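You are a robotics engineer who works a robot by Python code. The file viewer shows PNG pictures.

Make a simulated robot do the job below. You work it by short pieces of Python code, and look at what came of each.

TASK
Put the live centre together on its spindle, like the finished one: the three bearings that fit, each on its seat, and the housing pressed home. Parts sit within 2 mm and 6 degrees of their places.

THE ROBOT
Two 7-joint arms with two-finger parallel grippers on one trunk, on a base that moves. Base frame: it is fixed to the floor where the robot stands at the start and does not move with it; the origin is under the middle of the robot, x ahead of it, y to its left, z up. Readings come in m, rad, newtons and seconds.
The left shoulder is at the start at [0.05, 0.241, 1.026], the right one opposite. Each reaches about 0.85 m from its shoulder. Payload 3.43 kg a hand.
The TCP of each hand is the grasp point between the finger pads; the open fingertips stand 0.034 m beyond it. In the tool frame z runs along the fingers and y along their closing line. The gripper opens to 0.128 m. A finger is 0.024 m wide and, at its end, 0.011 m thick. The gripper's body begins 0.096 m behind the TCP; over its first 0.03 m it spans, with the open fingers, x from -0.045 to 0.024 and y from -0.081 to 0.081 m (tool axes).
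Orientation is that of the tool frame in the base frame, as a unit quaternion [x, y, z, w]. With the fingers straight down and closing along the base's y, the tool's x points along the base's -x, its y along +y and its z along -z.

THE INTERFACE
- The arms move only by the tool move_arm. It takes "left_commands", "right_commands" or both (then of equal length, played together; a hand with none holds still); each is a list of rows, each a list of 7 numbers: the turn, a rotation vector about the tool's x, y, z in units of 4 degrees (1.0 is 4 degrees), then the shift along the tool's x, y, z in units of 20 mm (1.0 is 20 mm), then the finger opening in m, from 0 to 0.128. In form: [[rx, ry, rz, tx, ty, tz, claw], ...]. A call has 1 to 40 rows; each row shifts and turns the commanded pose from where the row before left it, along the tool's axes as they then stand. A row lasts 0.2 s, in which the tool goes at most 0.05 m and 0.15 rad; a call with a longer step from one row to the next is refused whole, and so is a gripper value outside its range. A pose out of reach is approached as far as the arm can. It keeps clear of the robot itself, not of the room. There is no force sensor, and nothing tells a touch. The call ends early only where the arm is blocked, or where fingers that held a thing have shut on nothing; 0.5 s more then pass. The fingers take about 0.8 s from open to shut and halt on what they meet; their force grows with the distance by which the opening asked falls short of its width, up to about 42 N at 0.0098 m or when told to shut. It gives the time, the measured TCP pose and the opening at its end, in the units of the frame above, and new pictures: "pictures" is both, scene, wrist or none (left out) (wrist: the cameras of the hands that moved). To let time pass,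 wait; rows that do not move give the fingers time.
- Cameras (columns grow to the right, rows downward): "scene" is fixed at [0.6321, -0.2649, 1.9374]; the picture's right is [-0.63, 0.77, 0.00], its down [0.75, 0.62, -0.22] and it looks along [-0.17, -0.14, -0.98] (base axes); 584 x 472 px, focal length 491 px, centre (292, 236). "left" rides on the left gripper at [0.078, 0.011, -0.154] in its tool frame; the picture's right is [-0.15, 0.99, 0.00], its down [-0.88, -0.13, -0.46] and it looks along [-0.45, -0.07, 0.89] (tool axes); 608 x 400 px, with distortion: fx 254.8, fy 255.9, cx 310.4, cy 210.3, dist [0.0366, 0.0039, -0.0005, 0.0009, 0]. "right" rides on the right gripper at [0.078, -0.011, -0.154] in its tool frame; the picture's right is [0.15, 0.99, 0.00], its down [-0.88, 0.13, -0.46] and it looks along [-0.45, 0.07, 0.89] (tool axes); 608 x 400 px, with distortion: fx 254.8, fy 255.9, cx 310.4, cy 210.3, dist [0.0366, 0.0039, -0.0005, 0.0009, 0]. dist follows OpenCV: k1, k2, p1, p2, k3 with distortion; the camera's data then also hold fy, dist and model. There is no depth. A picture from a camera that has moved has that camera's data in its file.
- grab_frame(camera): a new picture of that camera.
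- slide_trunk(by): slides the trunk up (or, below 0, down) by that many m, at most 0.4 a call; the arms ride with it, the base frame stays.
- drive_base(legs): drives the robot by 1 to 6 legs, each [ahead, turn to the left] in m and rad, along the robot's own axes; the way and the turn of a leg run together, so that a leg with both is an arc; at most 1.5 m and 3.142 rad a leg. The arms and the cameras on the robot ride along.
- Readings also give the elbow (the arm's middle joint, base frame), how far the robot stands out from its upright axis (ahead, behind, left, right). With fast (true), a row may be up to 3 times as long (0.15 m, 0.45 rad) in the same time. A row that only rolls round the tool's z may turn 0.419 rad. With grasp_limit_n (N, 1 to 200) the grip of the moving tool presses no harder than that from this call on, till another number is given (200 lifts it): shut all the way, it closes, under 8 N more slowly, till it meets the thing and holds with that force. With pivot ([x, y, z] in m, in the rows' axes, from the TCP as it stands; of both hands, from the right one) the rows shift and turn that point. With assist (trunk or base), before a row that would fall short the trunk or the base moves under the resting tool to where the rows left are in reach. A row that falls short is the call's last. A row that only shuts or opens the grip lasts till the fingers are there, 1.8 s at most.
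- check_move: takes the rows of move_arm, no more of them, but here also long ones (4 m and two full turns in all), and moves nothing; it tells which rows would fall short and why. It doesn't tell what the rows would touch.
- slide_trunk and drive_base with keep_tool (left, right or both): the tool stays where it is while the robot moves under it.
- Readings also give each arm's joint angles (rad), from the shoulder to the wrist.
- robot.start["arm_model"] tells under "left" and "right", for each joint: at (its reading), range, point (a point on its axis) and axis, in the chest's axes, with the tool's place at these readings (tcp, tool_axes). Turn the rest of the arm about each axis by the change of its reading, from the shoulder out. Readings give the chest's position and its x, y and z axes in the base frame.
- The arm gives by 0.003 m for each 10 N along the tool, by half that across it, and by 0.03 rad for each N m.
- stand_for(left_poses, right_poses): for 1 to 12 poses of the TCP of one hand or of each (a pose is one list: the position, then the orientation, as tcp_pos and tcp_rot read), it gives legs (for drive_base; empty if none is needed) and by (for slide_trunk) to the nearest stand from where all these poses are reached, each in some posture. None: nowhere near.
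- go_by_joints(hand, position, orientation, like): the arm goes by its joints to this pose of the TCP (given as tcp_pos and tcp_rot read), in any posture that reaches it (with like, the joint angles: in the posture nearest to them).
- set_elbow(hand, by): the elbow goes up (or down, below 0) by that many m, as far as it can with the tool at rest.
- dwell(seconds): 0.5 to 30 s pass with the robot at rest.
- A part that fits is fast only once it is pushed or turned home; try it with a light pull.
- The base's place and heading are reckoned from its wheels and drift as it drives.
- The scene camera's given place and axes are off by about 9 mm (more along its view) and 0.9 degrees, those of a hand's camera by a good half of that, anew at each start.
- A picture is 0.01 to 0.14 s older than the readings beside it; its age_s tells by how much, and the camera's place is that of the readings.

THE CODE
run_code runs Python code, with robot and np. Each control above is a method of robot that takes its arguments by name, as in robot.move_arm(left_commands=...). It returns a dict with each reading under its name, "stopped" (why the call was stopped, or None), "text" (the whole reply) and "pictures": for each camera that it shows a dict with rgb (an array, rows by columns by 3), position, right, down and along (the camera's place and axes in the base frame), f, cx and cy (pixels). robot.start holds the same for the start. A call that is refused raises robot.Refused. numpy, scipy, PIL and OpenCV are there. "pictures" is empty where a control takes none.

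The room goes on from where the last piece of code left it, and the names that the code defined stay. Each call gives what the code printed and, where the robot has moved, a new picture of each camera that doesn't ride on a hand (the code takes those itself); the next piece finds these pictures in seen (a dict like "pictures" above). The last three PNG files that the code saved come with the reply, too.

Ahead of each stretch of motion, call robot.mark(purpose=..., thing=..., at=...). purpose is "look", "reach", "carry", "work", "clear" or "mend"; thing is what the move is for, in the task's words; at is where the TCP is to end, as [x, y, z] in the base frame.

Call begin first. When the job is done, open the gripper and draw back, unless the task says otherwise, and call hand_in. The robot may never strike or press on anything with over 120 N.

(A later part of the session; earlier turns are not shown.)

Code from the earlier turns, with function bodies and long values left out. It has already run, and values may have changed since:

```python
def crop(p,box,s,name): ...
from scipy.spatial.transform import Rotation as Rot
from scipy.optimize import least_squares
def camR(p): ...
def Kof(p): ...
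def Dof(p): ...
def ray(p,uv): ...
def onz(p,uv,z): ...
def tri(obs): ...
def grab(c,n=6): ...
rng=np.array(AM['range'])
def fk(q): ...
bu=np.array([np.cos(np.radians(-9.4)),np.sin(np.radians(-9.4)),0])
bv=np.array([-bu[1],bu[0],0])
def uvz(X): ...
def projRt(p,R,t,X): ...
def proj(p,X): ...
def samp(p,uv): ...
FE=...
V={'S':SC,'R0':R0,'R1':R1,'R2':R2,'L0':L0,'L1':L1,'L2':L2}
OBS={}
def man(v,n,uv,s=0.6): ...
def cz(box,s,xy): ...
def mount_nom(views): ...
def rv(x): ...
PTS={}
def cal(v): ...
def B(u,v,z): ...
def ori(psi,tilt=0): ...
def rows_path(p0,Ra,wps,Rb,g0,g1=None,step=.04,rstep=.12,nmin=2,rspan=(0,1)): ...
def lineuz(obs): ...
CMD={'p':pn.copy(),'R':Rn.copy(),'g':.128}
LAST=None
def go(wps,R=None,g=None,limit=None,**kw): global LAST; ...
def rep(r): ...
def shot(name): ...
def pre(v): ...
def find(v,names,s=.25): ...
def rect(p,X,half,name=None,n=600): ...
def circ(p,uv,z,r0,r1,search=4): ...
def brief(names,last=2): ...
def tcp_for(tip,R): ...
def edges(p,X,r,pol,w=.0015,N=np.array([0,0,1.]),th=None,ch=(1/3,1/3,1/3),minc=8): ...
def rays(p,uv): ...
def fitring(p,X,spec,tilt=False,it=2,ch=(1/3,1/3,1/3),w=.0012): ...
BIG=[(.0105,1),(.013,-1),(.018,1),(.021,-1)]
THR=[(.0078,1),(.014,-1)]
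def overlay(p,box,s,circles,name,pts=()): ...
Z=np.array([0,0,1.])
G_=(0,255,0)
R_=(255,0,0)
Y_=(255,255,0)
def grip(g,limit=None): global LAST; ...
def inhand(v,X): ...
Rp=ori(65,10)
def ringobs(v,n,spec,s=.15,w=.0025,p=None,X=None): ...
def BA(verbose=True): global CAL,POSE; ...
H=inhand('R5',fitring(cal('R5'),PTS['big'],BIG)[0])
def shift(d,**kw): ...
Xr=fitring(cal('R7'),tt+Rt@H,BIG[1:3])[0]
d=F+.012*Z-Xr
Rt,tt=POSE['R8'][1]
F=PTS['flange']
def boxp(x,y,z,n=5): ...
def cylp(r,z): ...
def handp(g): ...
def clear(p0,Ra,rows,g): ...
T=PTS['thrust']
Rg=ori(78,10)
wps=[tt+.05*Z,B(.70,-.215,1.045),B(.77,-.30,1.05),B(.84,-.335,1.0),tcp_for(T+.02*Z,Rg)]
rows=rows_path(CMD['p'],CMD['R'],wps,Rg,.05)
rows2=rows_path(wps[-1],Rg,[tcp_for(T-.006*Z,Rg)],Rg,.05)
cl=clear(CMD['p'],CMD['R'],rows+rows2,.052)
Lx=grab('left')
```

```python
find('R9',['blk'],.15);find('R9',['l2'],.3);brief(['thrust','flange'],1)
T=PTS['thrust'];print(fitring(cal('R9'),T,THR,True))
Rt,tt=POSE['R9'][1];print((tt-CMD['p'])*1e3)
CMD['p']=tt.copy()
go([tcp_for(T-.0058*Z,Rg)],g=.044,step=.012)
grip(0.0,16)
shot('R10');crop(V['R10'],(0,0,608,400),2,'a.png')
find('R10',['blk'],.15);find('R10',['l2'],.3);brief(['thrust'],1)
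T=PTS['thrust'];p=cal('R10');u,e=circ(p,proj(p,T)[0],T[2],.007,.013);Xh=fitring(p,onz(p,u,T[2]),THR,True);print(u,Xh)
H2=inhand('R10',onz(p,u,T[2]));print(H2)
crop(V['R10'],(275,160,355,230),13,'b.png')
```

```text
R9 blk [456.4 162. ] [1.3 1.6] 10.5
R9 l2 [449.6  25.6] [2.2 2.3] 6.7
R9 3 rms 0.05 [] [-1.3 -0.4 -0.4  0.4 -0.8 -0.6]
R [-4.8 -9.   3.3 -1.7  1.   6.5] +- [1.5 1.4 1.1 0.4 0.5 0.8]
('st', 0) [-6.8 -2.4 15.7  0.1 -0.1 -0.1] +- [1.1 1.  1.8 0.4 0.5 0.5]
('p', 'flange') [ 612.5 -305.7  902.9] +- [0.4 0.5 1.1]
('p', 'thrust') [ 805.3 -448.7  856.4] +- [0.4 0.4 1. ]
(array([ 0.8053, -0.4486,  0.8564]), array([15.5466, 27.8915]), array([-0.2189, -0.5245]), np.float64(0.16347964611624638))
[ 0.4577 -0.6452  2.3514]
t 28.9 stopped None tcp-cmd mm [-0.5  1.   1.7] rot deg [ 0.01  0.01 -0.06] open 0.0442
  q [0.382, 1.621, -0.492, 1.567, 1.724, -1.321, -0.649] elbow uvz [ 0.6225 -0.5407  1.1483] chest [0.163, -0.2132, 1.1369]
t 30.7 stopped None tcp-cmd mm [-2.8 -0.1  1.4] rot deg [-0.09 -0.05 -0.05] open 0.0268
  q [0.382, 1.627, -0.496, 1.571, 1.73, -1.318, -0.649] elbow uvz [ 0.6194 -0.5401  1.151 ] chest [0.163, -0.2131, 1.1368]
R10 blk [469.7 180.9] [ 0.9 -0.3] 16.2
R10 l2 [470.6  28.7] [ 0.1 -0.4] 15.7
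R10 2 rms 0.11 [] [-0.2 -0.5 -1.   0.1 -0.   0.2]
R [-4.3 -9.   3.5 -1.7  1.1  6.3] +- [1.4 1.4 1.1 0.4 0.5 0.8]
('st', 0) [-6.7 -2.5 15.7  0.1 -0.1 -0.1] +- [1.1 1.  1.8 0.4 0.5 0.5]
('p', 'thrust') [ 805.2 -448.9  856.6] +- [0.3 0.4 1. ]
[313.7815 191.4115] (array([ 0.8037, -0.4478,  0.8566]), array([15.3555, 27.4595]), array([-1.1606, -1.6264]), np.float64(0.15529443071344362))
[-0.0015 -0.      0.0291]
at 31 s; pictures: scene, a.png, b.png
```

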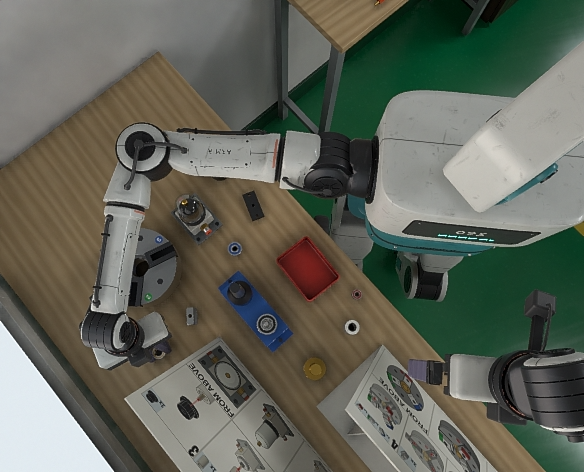

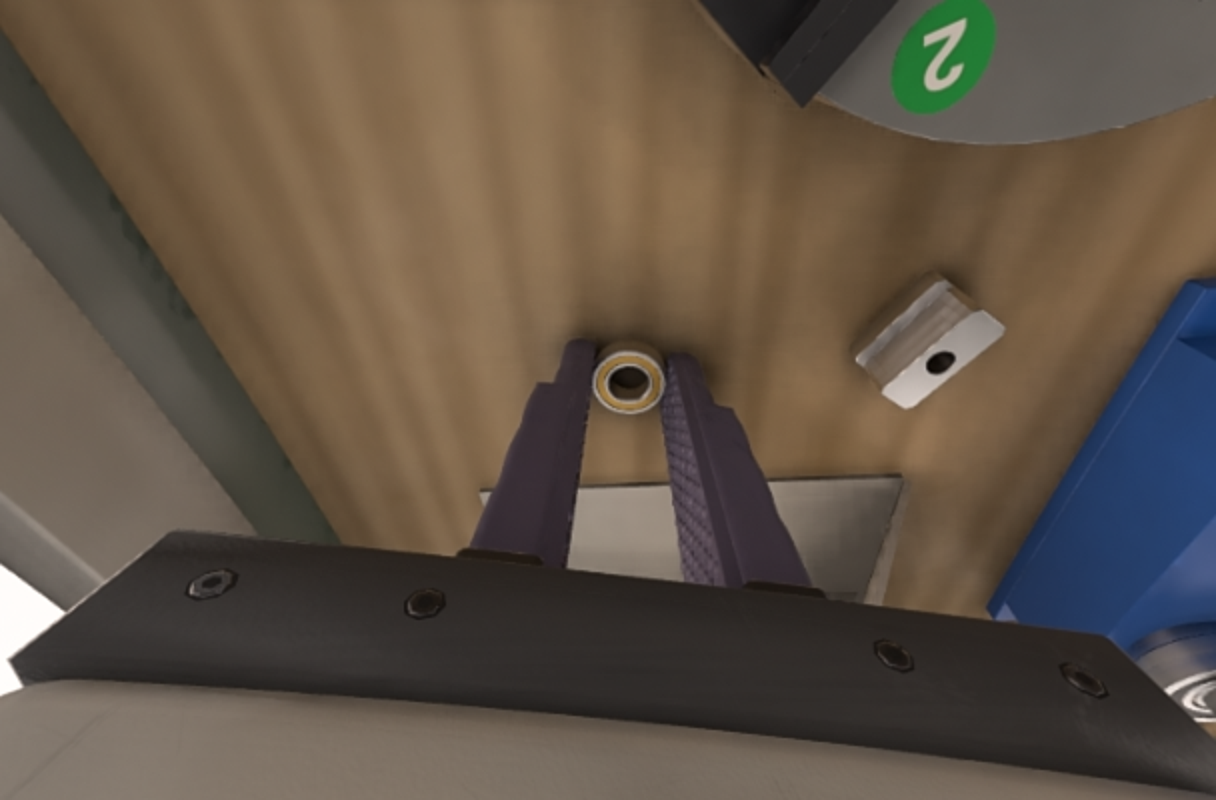

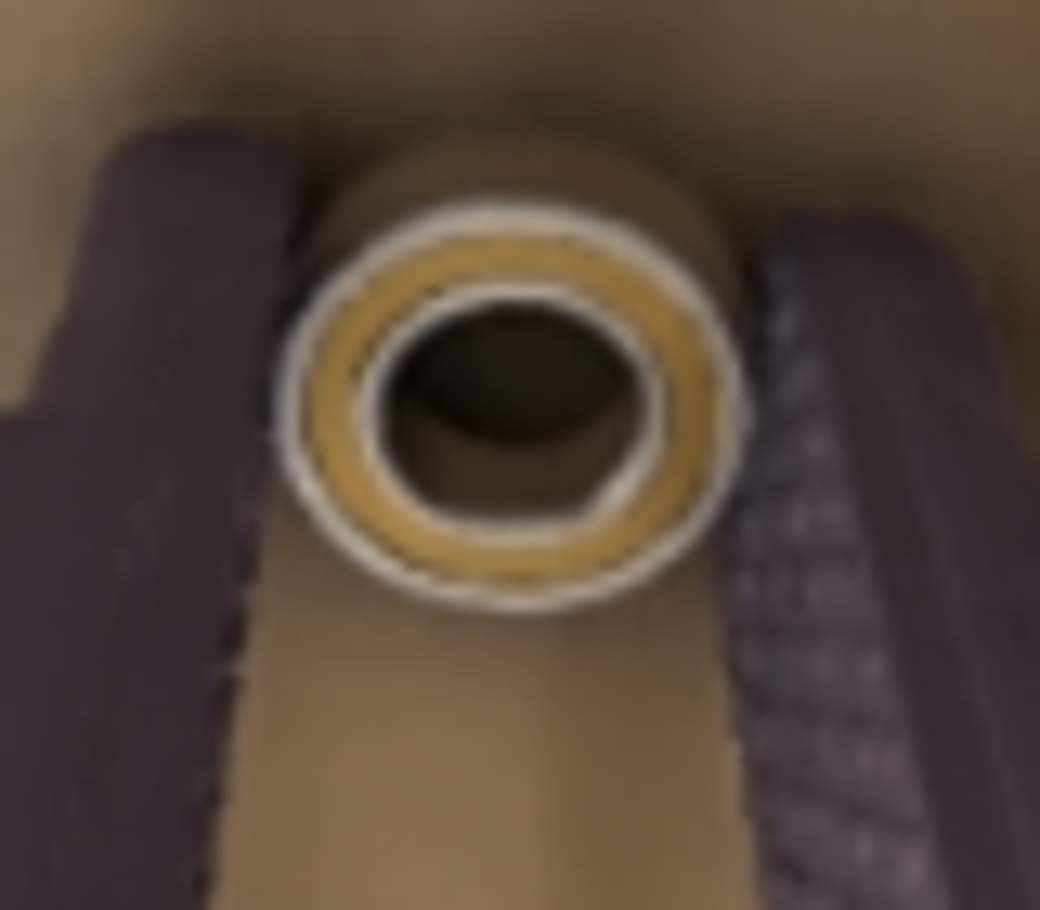

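```python
Rt,tt=POSE['R10'][1];CMD['p']=tt.copy();F=PTS['flange'];ST=PTS['stop']
end=ST+.018*Z-Rp@H2
wps=[tt+.05*Z-.006*bv,B(.82,-.325,1.015),B(.74,-.27,1.05),end+.035*Z+.012*bu-.006*bv,end]
rows=rows_path(CMD['p'],CMD['R'],wps,Rp,0,rspan=(.3,1));cl=clear(CMD['p'],CMD['R'],rows,.028);print(len(rows),cl)
assert min(cl.values())>.015
robot.mark(purpose='carry',thing='thrust bearing',at=[float(x) for x in F+.021*Z-Rp@H2])
go(wps,Rp,rspan=(.3,1))
shot('R11');crop(V['R11'],(0,0,608,400),2,'a.png')
find('R11',['blk','red','white'],.15);brief(['flange'],1);ringobs('R11','ftop',[(.00995,0)],.4,w=.0006);brief(['flange','stop'],1)
Rt,tt=POSE['R11'][1];F=PTS['flange'];ST=PTS['stop'];p=cal('R11');X=tt+Rt@H2
u,e=circ(p,proj(p,X)[0],X[2],.008,.013);Xr=onz(p,u,X[2]);print(u,e,(X-ST)*1e3,(Xr-ST)*1e3,fitring(p,Xr,THR,True))
overlay(p,(280,150,350,215),15,[(ST,.004,R_),(F+.012*Z,.018,Y_),(Xr,.0077,G_)],'b.png')
```

```text
13 {'card': 0.032, 'shank': 0.035, 'finbody': 0.036, 'white': 0.147, 'chuck': 0.064, 'filter': 0.138}
t 33.8 stopped None tcp-cmd mm [ 2.7  1.1 -1.2] rot deg [-0.05  0.25 -0.05] open 0.0267
  q [0.211, 1.95, -0.052, 2.379, 1.89, -1.262, 0.363] elbow uvz [ 0.5939 -0.5371  1.2528] chest [0.1635, -0.2133, 1.1366]
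R11 blk [139.3  41.4] [ 0.3 -0.1] 5.5
R11 red [514.8 159. ] [-0.4 -0. ] 17.1
R11 white [462.4 220.2] [-0.3 -0.2] 17.8
R11 3 rms 0.02 [] [-0.  -0.1  0.3 -0.   0.1  0.5]
R [-4.3 -9.1  3.6 -1.7  1.1  6.3] +- [1.4 1.4 1.1 0.4 0.5 0.8]
('st', 0) [-6.7 -2.4 15.7  0.1 -0.1 -0.1] +- [1.  1.  1.7 0.4 0.5 0.5]
('p', 'flange') [ 612.4 -305.7  903.1] +- [0.3 0.4 1.1]
R11 ftop [243.31 104.13] [20.05] 0.09
R11 4 rms 0.03 [] [-0.1  0.1  0.4  0.   0.1  0.5]
R [-4.3 -9.   3.6 -1.8  1.1  6.3] +- [1.4 1.4 1.1 0.4 0.5 0.8]
('st', 0) [-6.7 -2.4 15.7  0.1 -0.1 -0.1] +- [1.  1.  1.7 0.4 0.5 0.5]
('p', 'flange') [ 612.4 -305.7  903.1] +- [0.3 0.4 1.1]
('p', 'stop') [ 612.4 -305.7  937.4] +- [0.3 0.5 1. ]
[313.9871 191.6528] 20.329840461861 [ 2.7118  0.0069 15.8738] [ 2.6672  0.2681 15.8738] (array([ 0.6151, -0.3055,  0.9532]), array([15.811 , 27.4036]), array([-1.1065, -1.5267]), np.float64(0.23525653424083073))
at 34 s; pictures: scene, a.png, b.png
```

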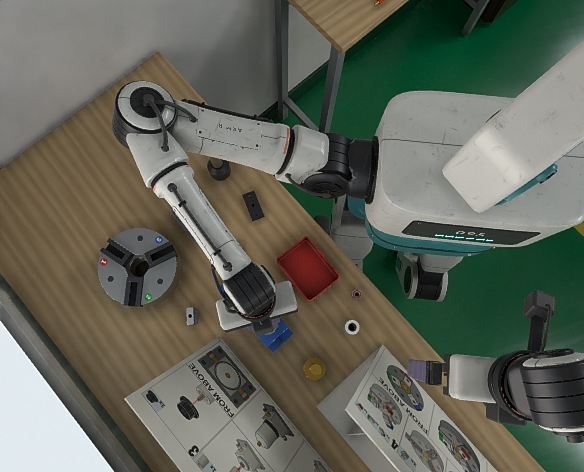

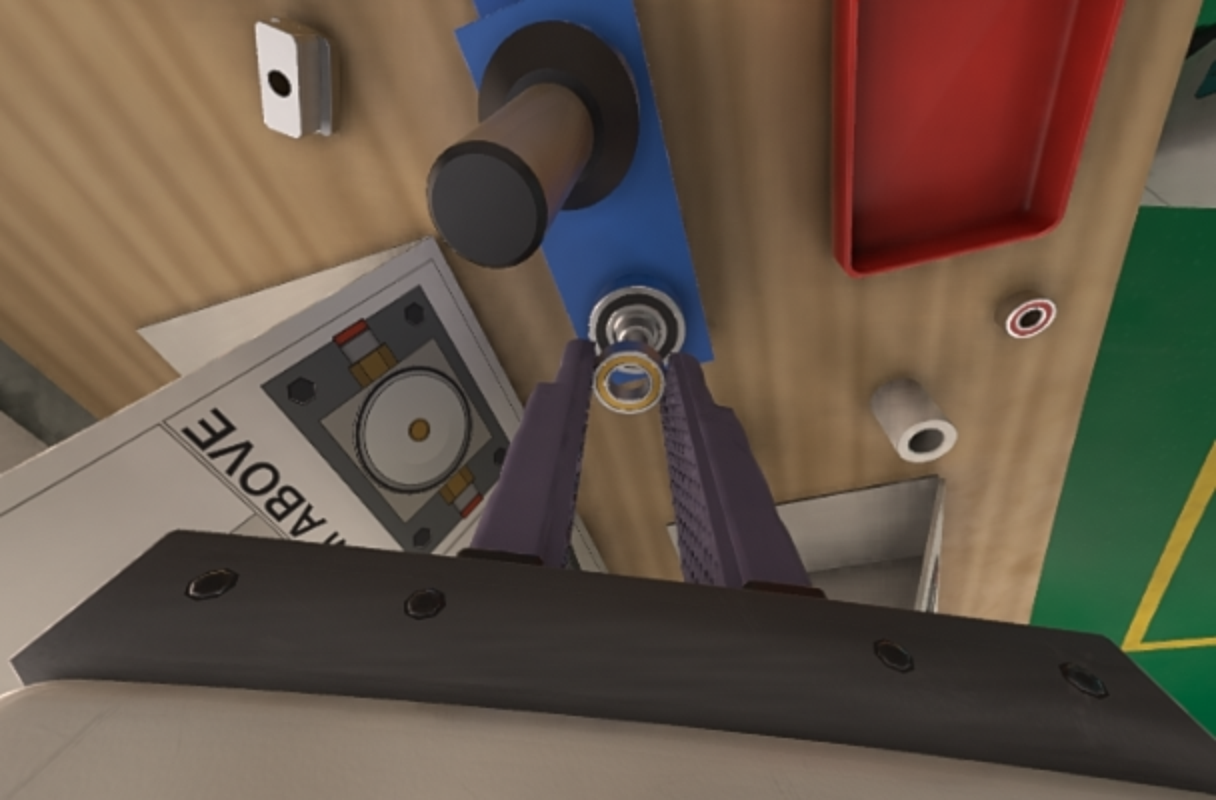

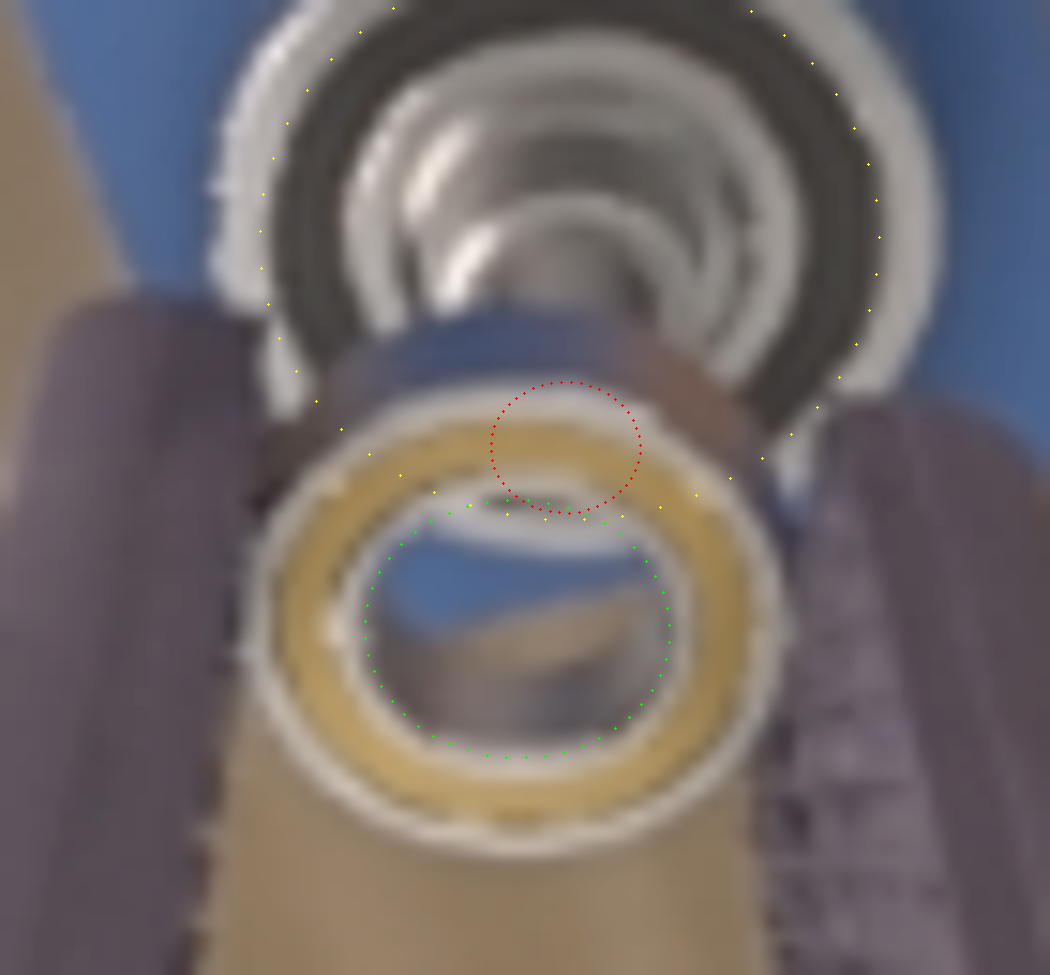

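```python
CMD['p']=tt.copy();d=ST-Xr
go([tt+[d[0],d[1],-.005],tt+d],step=.005)
def held(v,Hh,r0,r1,feats=('blk','red','white')):
    shot(v);find(v,feats,.15);brief([],1)
    Rt,tt=POSE[v][1];p=cal(v);X=tt+Rt@Hh
    u,e=circ(p,proj(p,X)[0],X[2],r0,r1,2);Xr=onz(p,u,X[2]);print('px',u,round(e,1),'pred',(X-PTS['stop'])*1e3,'seen',(Xr-PTS['stop'])*1e3)
    return p,tt,Xr
p,tt,Xr=held('R12',H2,.008,.013)
ST=PTS['stop'];F=PTS['flange'];print((fitring(p,ST,[(.004,-1)],w=.001)[0]-ST)*1e3)
overlay(p,(280,155,350,220),15,[(ST,.004,R_),(F+.012*Z,.018,Y_),(Xr,.0077,G_)],'b.png')
```

```text
t 35.1 stopped None tcp-cmd mm [-1.2  1.  -0.1] rot deg [-0.06  0.25 -0.15] open 0.0267
  q [0.211, 1.934, -0.101, 2.41, 1.834, -1.23, 0.389] elbow uvz [ 0.5948 -0.5395  1.2454] chest [0.1636, -0.2134, 1.1366]
R12 blk [123.1  46.3] [-0.6  0.2] 7.4
R12 red [519.6 168.2] [-1.   0.3] 15.2
R12 white [464.7 231.5] [-1.   0.3] 18.2
R12 3 rms 0.04 [] [-0.1  0.4  0.7 -0.4  0.1  0.1]
R [-4.4 -9.2  3.9 -1.7  1.1  6.3] +- [1.4 1.4 1.  0.4 0.5 0.8]
('st', 0) [-6.7 -2.1 15.6  0.1 -0.1 -0.1] +- [1.  1.  1.7 0.4 0.5 0.5]
px [313.9003 191.6467] 20.3 pred [-1.5882 -0.2909 -0.3247] seen [-1.576  -0.0582 -0.3247]
[-0.4887 -0.1977  0.    ]
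at 35 s; pictures: scene, b.png
```

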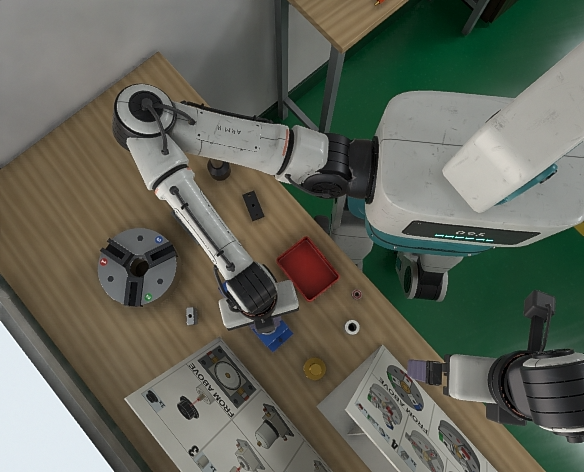

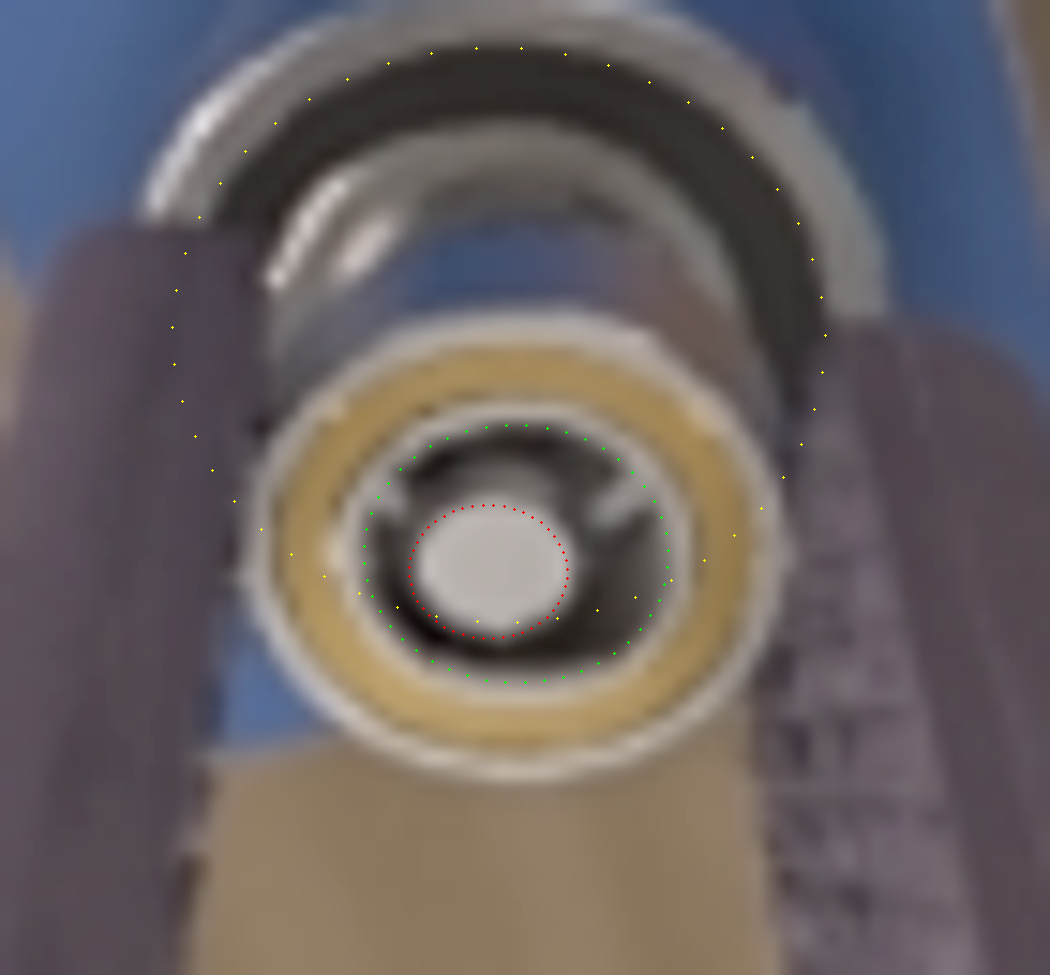

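```python
CMD['p']=tt.copy();dz=F[2]+.021-Xr[2];print(dz)
robot.mark(purpose='work',thing='thrust bearing',at=[float(x) for x in tt+[.001,0,dz]])
go([tt+[.001,-.0001,-.003],tt+[.001,-.0001,dz-.002]],step=.004)
p,tt,Xr=held('R13',H2,.008,.013)
ST=PTS['stop'];F=PTS['flange'];print((fitring(p,ST,[(.004,-1)],w=.001)[0]-ST)*1e3)
overlay(p,(280,155,350,220),15,[(ST,.004,R_),(F+.012*Z,.018,Y_),(F+.021*Z,.0138,G_)],'b.png')
```

```text
-0.012983818957449378
t 36.4 stopped None tcp-cmd mm [-0.3  1.3  3. ] rot deg [ 0.09 -0.31 -0.32] open 0.0266
  q [0.195, 1.918, -0.138, 2.423, 1.777, -1.196, 0.405] elbow uvz [ 0.6001 -0.5388  1.2433] chest [0.1631, -0.2134, 1.1367]
R13 blk [111.8  45.3] [ 1.6 -0.7] 7.8
R13 red [531.2 173.4] [ 0.3 -0.7] 18.5
R13 white [472.4 239.1] [ 0.4 -0.9] 18.4
R13 3 rms 0.02 [] [ 0.2 -0.9 -0.   0.4  0.1  0.9]
R [-4.3 -9.1  3.8 -1.7  1.1  6.3] +- [1.4 1.4 1.  0.4 0.5 0.8]
('st', 0) [-6.8 -2.2 15.6  0.1 -0.1 -0.1] +- [1.  0.9 1.7 0.4 0.5 0.5]
px [314.4102 191.1271] 38.6 pred [ -0.4378   0.4853 -13.4391] seen [ -0.9795   0.4566 -13.4391]
[-0.5863  0.2754  0.    ]
at 36 s; pictures: scene, b.png
```

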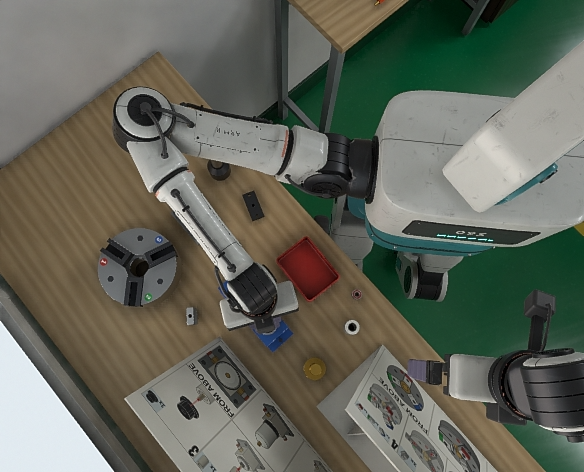

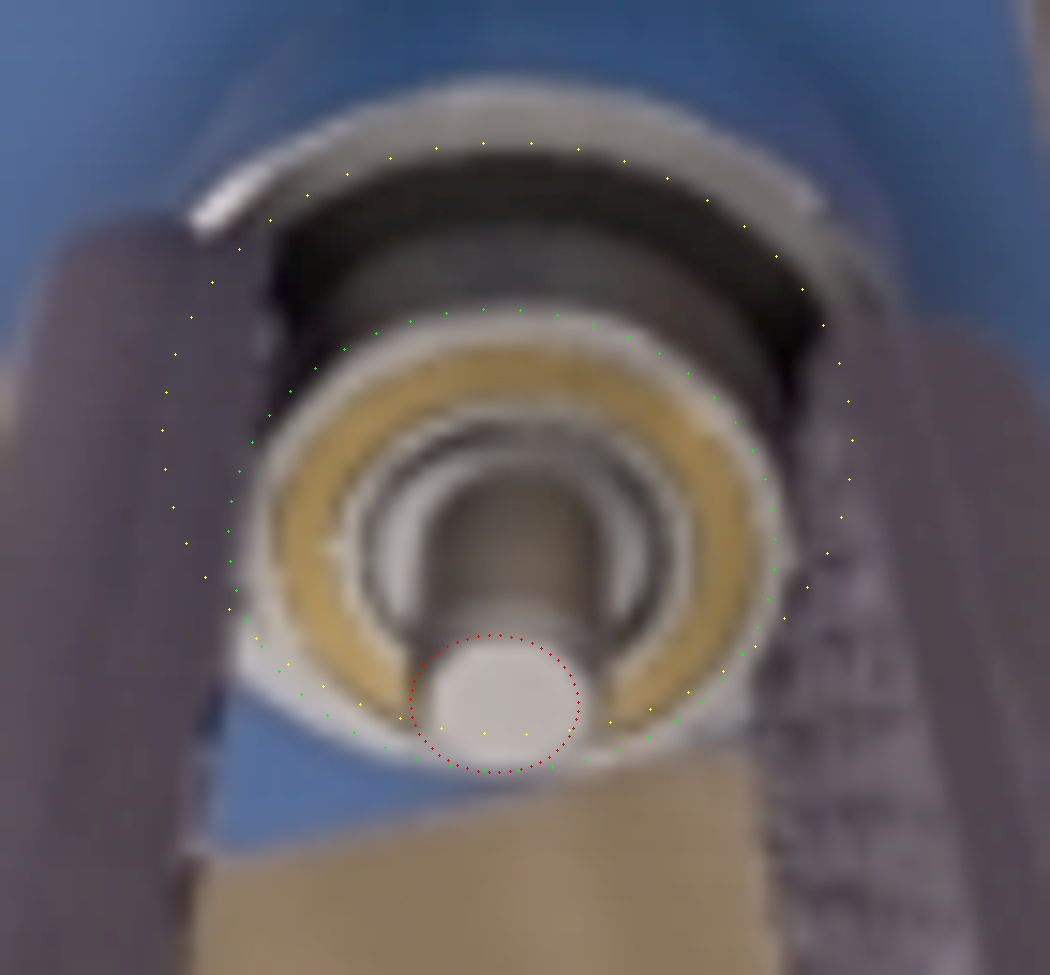

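```python
CMD['p']=tt-.0015*Z
RD=PTS['red'];print(uvz(RD))
for psi,tl in [(68,-10),(68,-7),(90,-10),(50,-10),(68,0)]:
    Rg=ori(psi,tl)
    wps=[tt+.04*Z,B(.58,-.165,1.01),tcp_for(RD+.075*Z+.015*bu,Rg),tcp_for(RD+.02*Z,Rg)]
    rows=rows_path(CMD['p'],CMD['R'],wps,Rg,.042,rspan=(.1,.7));rows2=rows_path(wps[-1],Rg,[tcp_for(RD-.009*Z,Rg)],Rg,.042)
    print(psi,tl,len(rows),clear(CMD['p'],CMD['R'],rows+rows2,.042),robot.check_move(right_commands=rows+rows2)['text'])
HT=onz(cal('S'),cz((160,130),8,(418,156)),.847+.124);print('housing top',HT,uvz(HT))
print('filter top',[uvz(x) for x in tri([(cal('S'),cz((160,130),8,(197,577))),(cal('R1'),(215.5,254)),(cal('L1'),(36,267))])[:1]])
for psi in [-30,0,30,65]:
    print(psi,robot.stand_for(right_poses=[[float(x) for x in list(HT-.04*Z)+list(Rot.from_matrix(ori(psi)).as_quat())]])['text'])
```

```text
[ 0.4638 -0.1244  0.8607]
68 -10 10 {'card': 0.09, 'shank': 0.027, 'finbody': 0.032, 'white': 0.026, 'chuck': 0.175, 'filter': 0.127} every row is in reach
68 -7 10 {'card': 0.09, 'shank': 0.027, 'finbody': 0.032, 'white': 0.029, 'chuck': 0.175, 'filter': 0.127} every row is in reach
90 -10 11 {'card': 0.09, 'shank': 0.027, 'finbody': 0.032, 'white': 0.017, 'chuck': 0.175, 'filter': 0.127} every row is in reach
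50 -10 10 {'card': 0.09, 'shank': 0.027, 'finbody': 0.032, 'white': 0.035, 'chuck': 0.175, 'filter': 0.127} every row is in reach
68 0 10 {'card': 0.09, 'shank': 0.027, 'finbody': 0.032, 'white': 0.033, 'chuck': 0.175, 'filter': 0.127} right hand would fall short: row 8, 9, 10, 12 (row 8: joint 2, 4 at its end (1 is at the shoulder); short by 0.012 m and 0.0 rad; the last pose is in reach with the trunk moved by -0.1 m; with assist the robot looks for a place from which the rows are in reach)
housing top [ 0.4109 -0.6219  0.971 ] [ 0.507  -0.5464  0.971 ]
filter top [array([ 0.6221, -0.4881,  0.9894])]
-30 legs: []
by: 0.0
0 legs: []
by: 0.0
30 legs: []
by: 0.0
65 legs: []
by: 0.0
at 36 s; pictures: scene
```

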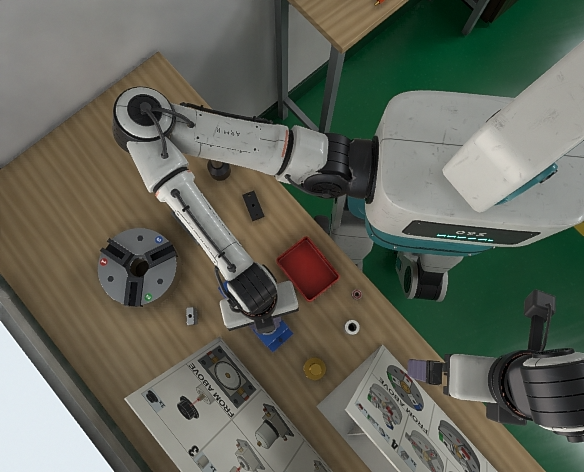

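```python
def simq(q0,p0,Ra,rows):
    ch=np.array(LAST['chest position']);Rc=np.array(LAST['chest axes']).T;q=np.array(q0);p=p0.copy();R=Ra.copy();out=[]
    for r in rows:
        p,R=p+R@np.array(r[3:6])*.02,R@rv(np.array(r[:3])*np.radians(4));qp=q.copy()
        def f(x):
            a,b,J=fk(x);return np.r_[(ch+Rc@a-p)*100,Rot.from_matrix(R.T@Rc@b).as_rotvec()*30,(x-qp)*.3]
        s=least_squares(f,np.clip(q,rng[:,0]+1e-3,rng[:,1]-1e-3),bounds=(rng[:,0],rng[:,1]));q=s.x
        out.append(np.r_[q,uvz(ch+Rc@fk(q)[2][3]),np.linalg.norm(s.fun[:3])*10])
    return np.array(out)
Rg=ori(62,-9)
wps=[tt+.04*Z,B(.57,-.162,1.0),tcp_for(RD+.07*Z+.02*bu-.005*bv,Rg),tcp_for(RD+.035*Z,Rg)]
rows=rows_path(CMD['p'],CMD['R'],wps,Rg,.042,rspan=(.1,.8));rows2=rows_path(wps[-1],Rg,[tcp_for(RD-.009*Z,Rg)],Rg,.042)
sq=simq(LAST['right_joint angles'],CMD['p'],CMD['R'],rows+rows2);print(sq.round(2))
assert sq[:,9].min()>1.13
robot.mark(purpose='clear',thing='thrust bearing',at=[float(x) for x in tt])
grip(.042)
robot.mark(purpose='reach',thing='small bearing',at=[float(x) for x in tcp_for(RD-.009*Z,Rg)])
go(wps,Rg,.042,rspan=(.1,.8),step=.035)
shot('R14');crop(V['R14'],(0,0,608,400),2,'a.png')
find('R14',['red'],.15);brief(['red'],1)
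```

```text
[[ 0.23  1.94 -0.09  2.4   1.86 -1.25  0.38  0.59 -0.54  1.25  0.01]
 [ 0.17  1.98  0.02  2.36  1.95 -1.29  0.36  0.59 -0.53  1.26  0.02]
 [ 0.01  2.11  0.18  2.37  2.05 -1.24  0.43  0.59 -0.5   1.3   0.03]
 [-0.15  2.29  0.38  2.4   2.19 -1.16  0.54  0.59 -0.46  1.34  0.02]
 [-0.26  2.44  0.52  2.39  2.31 -1.1   0.63  0.59 -0.41  1.37  0.02]
 [-0.39  2.57  0.65  2.39  2.37 -1.05  0.74  0.59 -0.36  1.38  0.02]
 [-0.6   2.57  0.84  2.38  2.28 -1.1   0.94  0.62 -0.33  1.35  0.04]
 [-0.76  2.57  0.95  2.4   2.16 -1.11  1.1   0.64 -0.3   1.32  0.03]
 [-0.89  2.57  1.02  2.42  2.04 -1.13  1.21  0.66 -0.29  1.3   0.03]
 [-0.99  2.57  1.02  2.42  1.93 -1.13  1.26  0.67 -0.28  1.28  0.02]
 [-1.09  2.57  1.02  2.42  1.83 -1.13  1.31  0.68 -0.27  1.25  0.02]]
t 37.2 stopped None tcp-cmd mm [ 0.8  0.3 -0.8] rot deg [ 0.09 -0.31 -0.32] open 0.0418
  q [0.192, 1.916, -0.14, 2.424, 1.77, -1.192, 0.408] elbow uvz [ 0.6018 -0.5372  1.2399] chest [0.1635, -0.2135, 1.1364]
t 39.9 stopped None tcp-cmd mm [-2.  -0.9 -1.5] rot deg [-0.01 -0.18 -0.02] open 0.0418
  q [-0.911, 2.562, 1.047, 2.424, 2.028, -1.147, 1.232] elbow uvz [ 0.6642 -0.2875  1.2937] chest [0.1634, -0.2136, 1.1363]
R14 red [312.5 179.4] [ 0.3 -1.1] 12.4
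R14 1 rms 0.04 [] [ 0.4 -0.4 -0.   0.2  0.4 -0.4]
R [-3.9 -8.7  3.3 -1.8  1.4  5.9] +- [1.4 1.4 0.9 0.4 0.4 0.7]
('st', 0) [-6.8 -2.6 15.7  0.1 -0.1 -0.1] +- [0.9 0.9 1.7 0.4 0.5 0.5]
('p', 'red') [ 436.9 -198.7  861. ] +- [0.4 0.5 0.9]
at 40 s; pictures: scene, a.png
```

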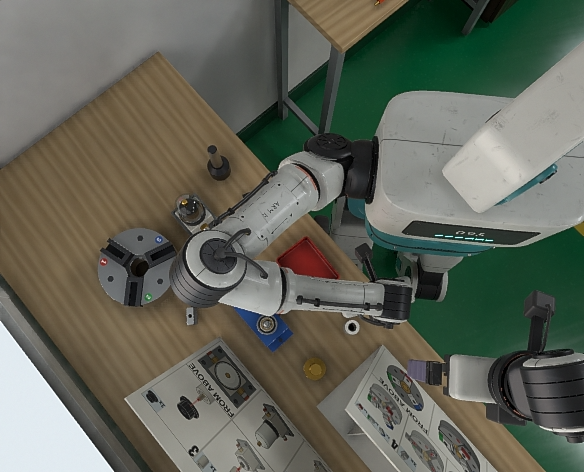

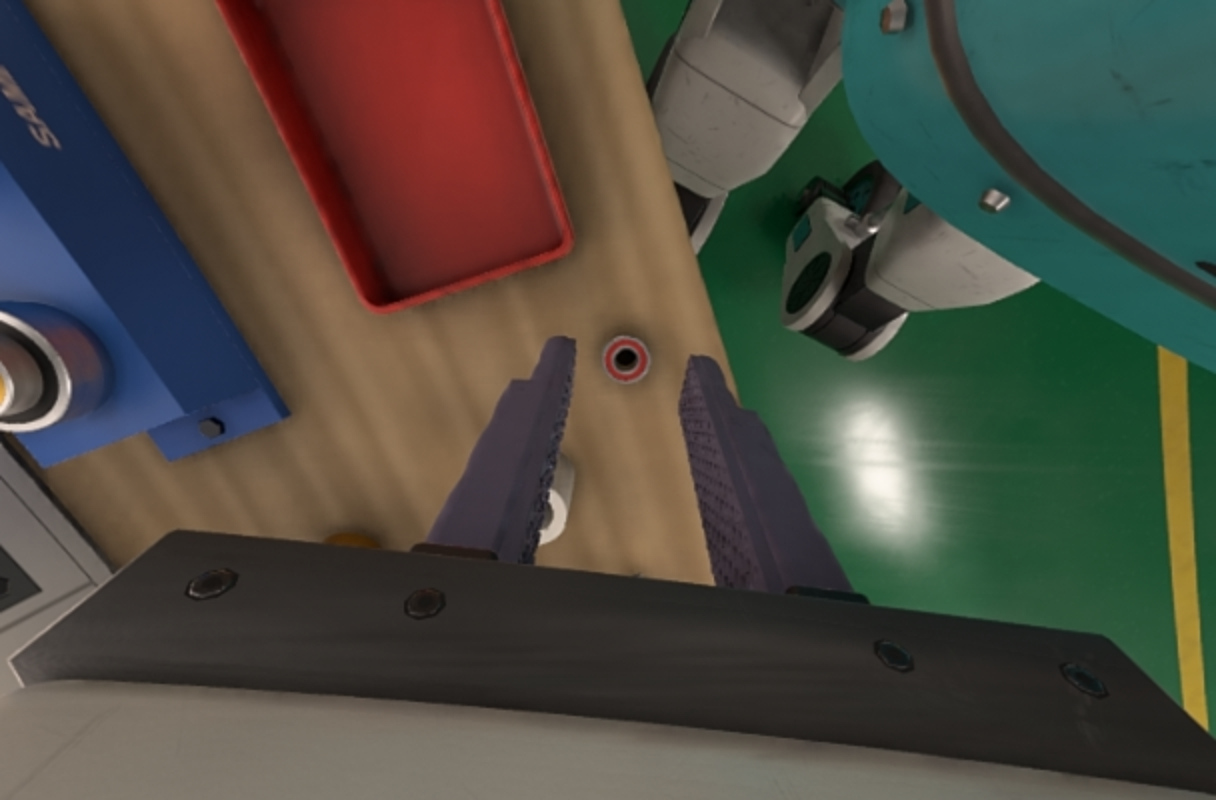

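```python
FE['red']=(.86,.0052,.0105)
find('R14',['red'],.15);find('R14',['b2'],.6);brief(['red'],1)
RD=PTS['red'];REDS=[(.0051,1),(.0066,1,(.5,-.5,0)),(.0092,-1,(.5,-.5,0)),(.011,-1,(0,0,1))]
print(fitring(cal('R14'),RD,REDS,w=.001))
Rt,tt=POSE['R14'][1];print((tt-CMD['p'])*1e3);CMD['p']=tt.copy()
go([tcp_for(RD-.0088*Z,Rg)],g=.038,step=.012)
grip(0.0,16)
shot('R15');crop(V['R15'],(0,0,608,400),2,'a.png')
find('R15',['b2'],.6);brief(['red'],1)
RD=PTS['red'];p=cal('R15');u,e=circ(p,proj(p,RD)[0],RD[2],.0052,.0105);print(u,e,fitring(p,onz(p,u,RD[2]),REDS,w=.001))
H3=inhand('R15',onz(p,u,RD[2]));print(H3)
crop(V['R15'],(285,165,345,220),16,'b.png')
```

```text
R14 red [312.5 179.6] [ 0.1 -0.5] 7.2
R14 b2 [107.8 210.4] [ 2.3 -2. ] 19.6
R14 2 rms 0.75 [('b2', array([-1.2,  0.9]))] [ 0.2 -0.9  0.1  0.2  0.4 -0.1]
R [-3.9 -9.8  3.  -1.6  1.3  5.9] +- [1.4 1.3 0.9 0.3 0.4 0.7]
('st', 0) [-6.9 -2.4 15.7  0.1 -0.1 -0.1] +- [0.9 0.9 1.7 0.4 0.5 0.5]
('p', 'red') [ 437.  -198.7  860.7] +- [0.4 0.5 0.9]
(array([ 0.437 , -0.1987,  0.8607]), array([10.2025, 12.8129, 18.5345, 22.1036]), array([0., 0.]), np.float64(0.11867230674280725))
[-1.4414 -1.2137 -0.2134]
t 41.1 stopped None tcp-cmd mm [1.2 0.2 0.6] rot deg [ 0.09 -0.13 -0.01] open 0.0376
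  q [-1.103, 2.56, 1.04, 2.417, 1.817, -1.15, 1.318] elbow uvz [ 0.6815 -0.2711  1.2492] chest [0.1639, -0.2126, 1.1368]
t 42.7 stopped None tcp-cmd mm [1.1 0.5 0.5] rot deg [ 0.04 -0.28 -0.01] open 0.0205
  q [-1.101, 2.56, 1.038, 2.419, 1.813, -1.147, 1.319] elbow uvz [ 0.682  -0.2743  1.249 ] chest [0.1638, -0.2126, 1.1368]
R15 b2 [ 65.2 225.6] [ 2.5 -2.8] 20.7
R15 1 rms 0.54 [('b2', array([-0.4,  0.7]))] [ 0.3 -0.9  0.3  0.3  0.3  0.6]
R [ -3.5 -10.2   2.6  -1.5   1.5   5.6] +- [1.3 1.3 0.9 0.3 0.4 0.7]
('st', 0) [-7.  -2.5 15.8  0.  -0.1 -0. ] +- [0.9 0.9 1.7 0.4 0.5 0.5]
('p', 'red') [ 436.8 -198.8  860.6] +- [0.4 0.4 0.9]
[314.7425 187.4556] 11.457015443524005 (array([ 0.4374, -0.1997,  0.8606]), array([10.345 , 13.1969, 18.1586, 21.8731]), array([0., 0.]), np.float64(0.18625775952316675))
[0.003  0.0001 0.0258]
at 43 s; pictures: scene, a.png, b.png
```

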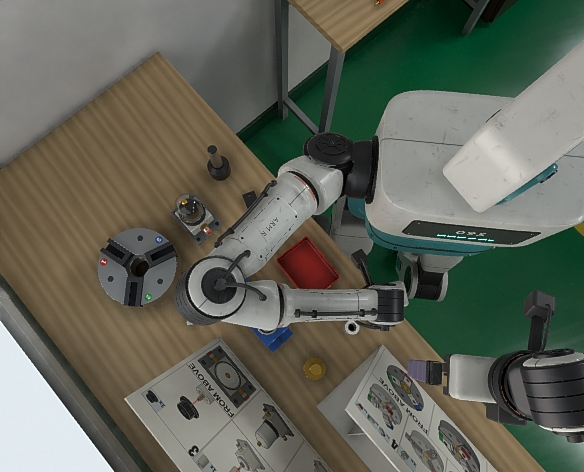

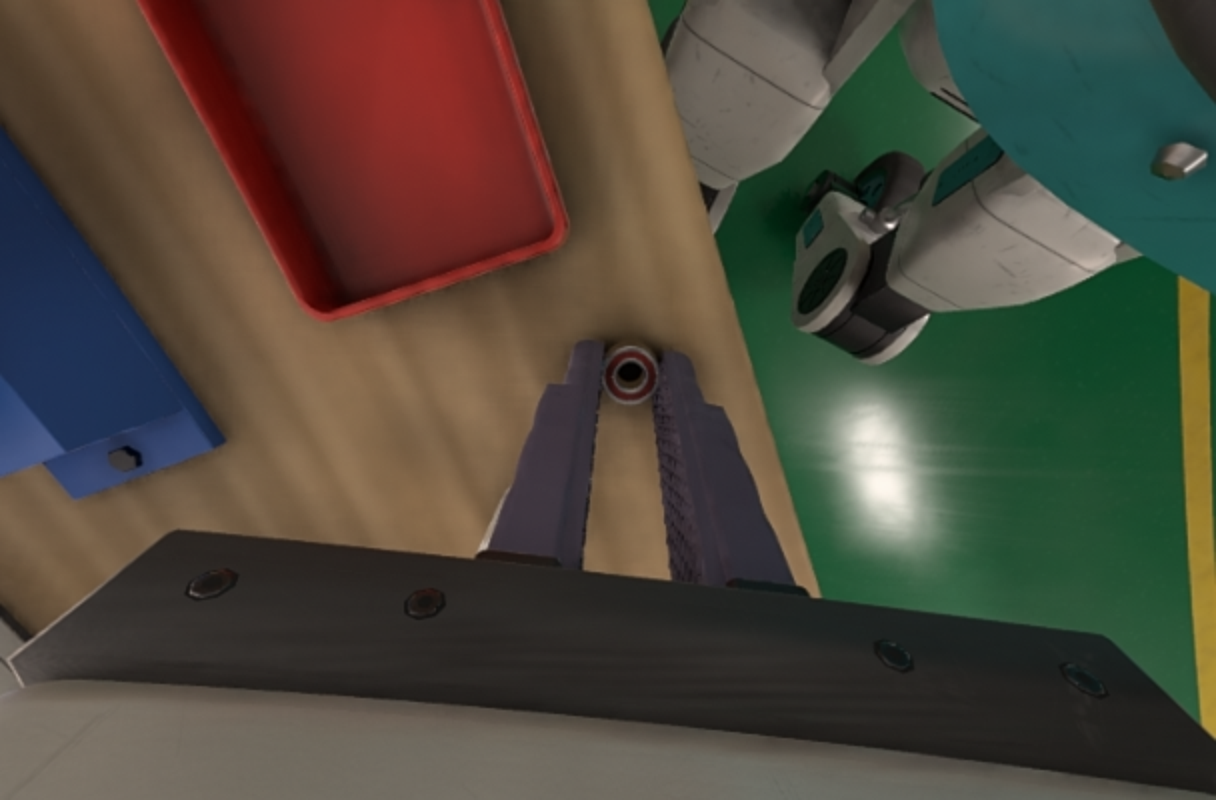

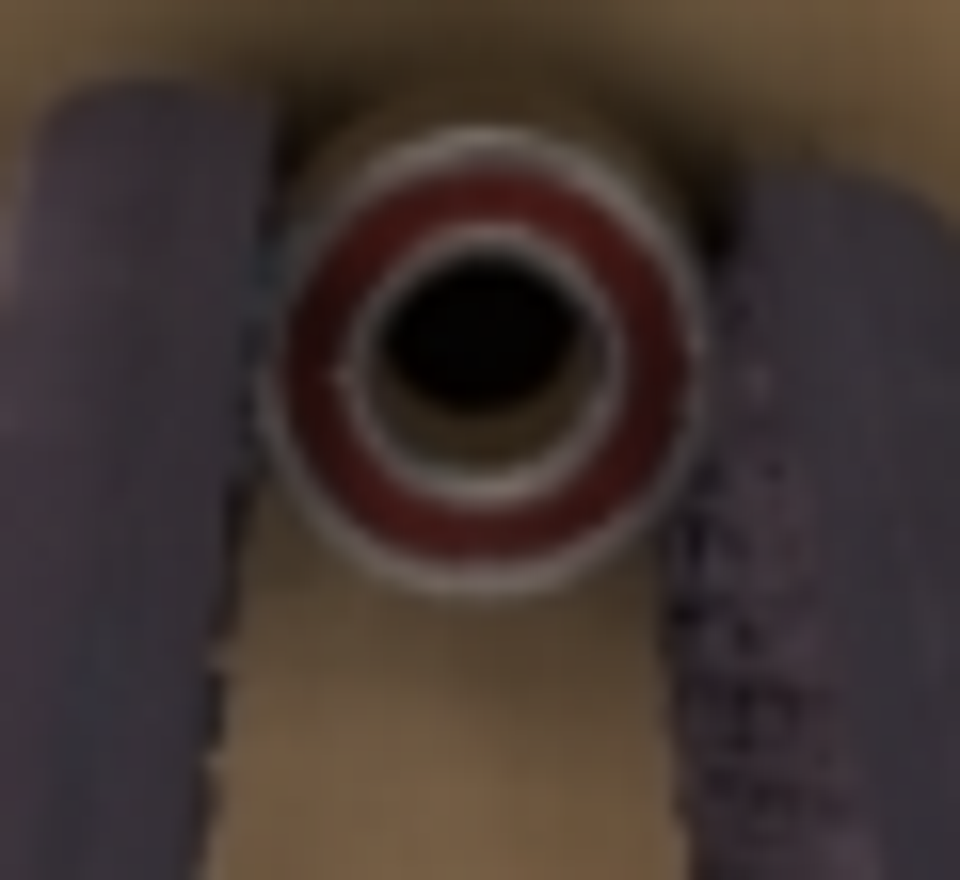

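```python
del OBS['R14']['b2'],OBS['R15']['b2']
brief(['red','stop','flange'],1);RD=PTS['red'];H3=inhand('R15',onz(cal('R15'),u,RD[2]));print(H3);U3=u.copy()
Rt,tt=POSE['R15'][1];CMD['p']=tt.copy();F=PTS['flange'];ST=PTS['stop']
end=ST+.028*Z-Rg@H3
wps=[tt+.06*Z+.005*bu,B(.55,-.16,1.015),end+.03*Z-.012*bu,end]
rows=rows_path(CMD['p'],CMD['R'],wps,Rg,0);cl=clear(CMD['p'],CMD['R'],rows+rows_path(end,Rg,[end-.03*Z],Rg,0),.022);print(len(rows),cl)
assert min(cl.values())>.015
robot.mark(purpose='carry',thing='small bearing',at=[float(x) for x in ST-Rg@H3])
go(wps,step=.035)
shot('R16');crop(V['R16'],(0,0,608,400),2,'a.png');crop(V['R16'],(280,140,350,210),15,'b.png')
print(proj(pre('R16'),[PTS[n] for n in ['blk','white','blue','ftop','cdot','b1','l2']]))
```

```text
R [-4.  -8.7  3.4 -1.8  1.3  5.9] +- [1.4 1.4 0.9 0.4 0.4 0.7]
('st', 0) [-6.8 -2.6 15.7  0.1 -0.1 -0.1] +- [0.9 0.9 1.7 0.4 0.5 0.5]
('p', 'flange') [ 612.3 -305.7  903.3] +- [0.3 0.4 1. ]
('p', 'red') [ 436.9 -198.7  860.9] +- [0.4 0.5 0.9]
('p', 'stop') [ 612.3 -305.7  937.7] +- [0.3 0.4 0.9]
[ 0.0032 -0.      0.0252]
10 {'card': 0.095, 'shank': 0.054, 'finbody': 0.039, 'white': 0.033, 'chuck': 0.189, 'filter': 0.192}
t 45.6 stopped None tcp-cmd mm [-0.8  0.1  1.7] rot deg [ 0.11 -0.12 -0.16] open 0.0205
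  q [-0.759, 1.951, 0.948, 2.128, 1.957, -1.686, 0.52] elbow uvz [ 0.6624 -0.4638  1.2228] chest [0.1637, -0.2126, 1.1367]
[[157.8629  85.9176]
 [462.4935 232.3101]
 [300.5206 -49.5547]
 [246.6223  31.3052]
 [205.7962 239.1724]
 [267.2852  43.3053]
 [ 18.2977 -26.8553]]
at 46 s; pictures: scene, a.png, b.png
```

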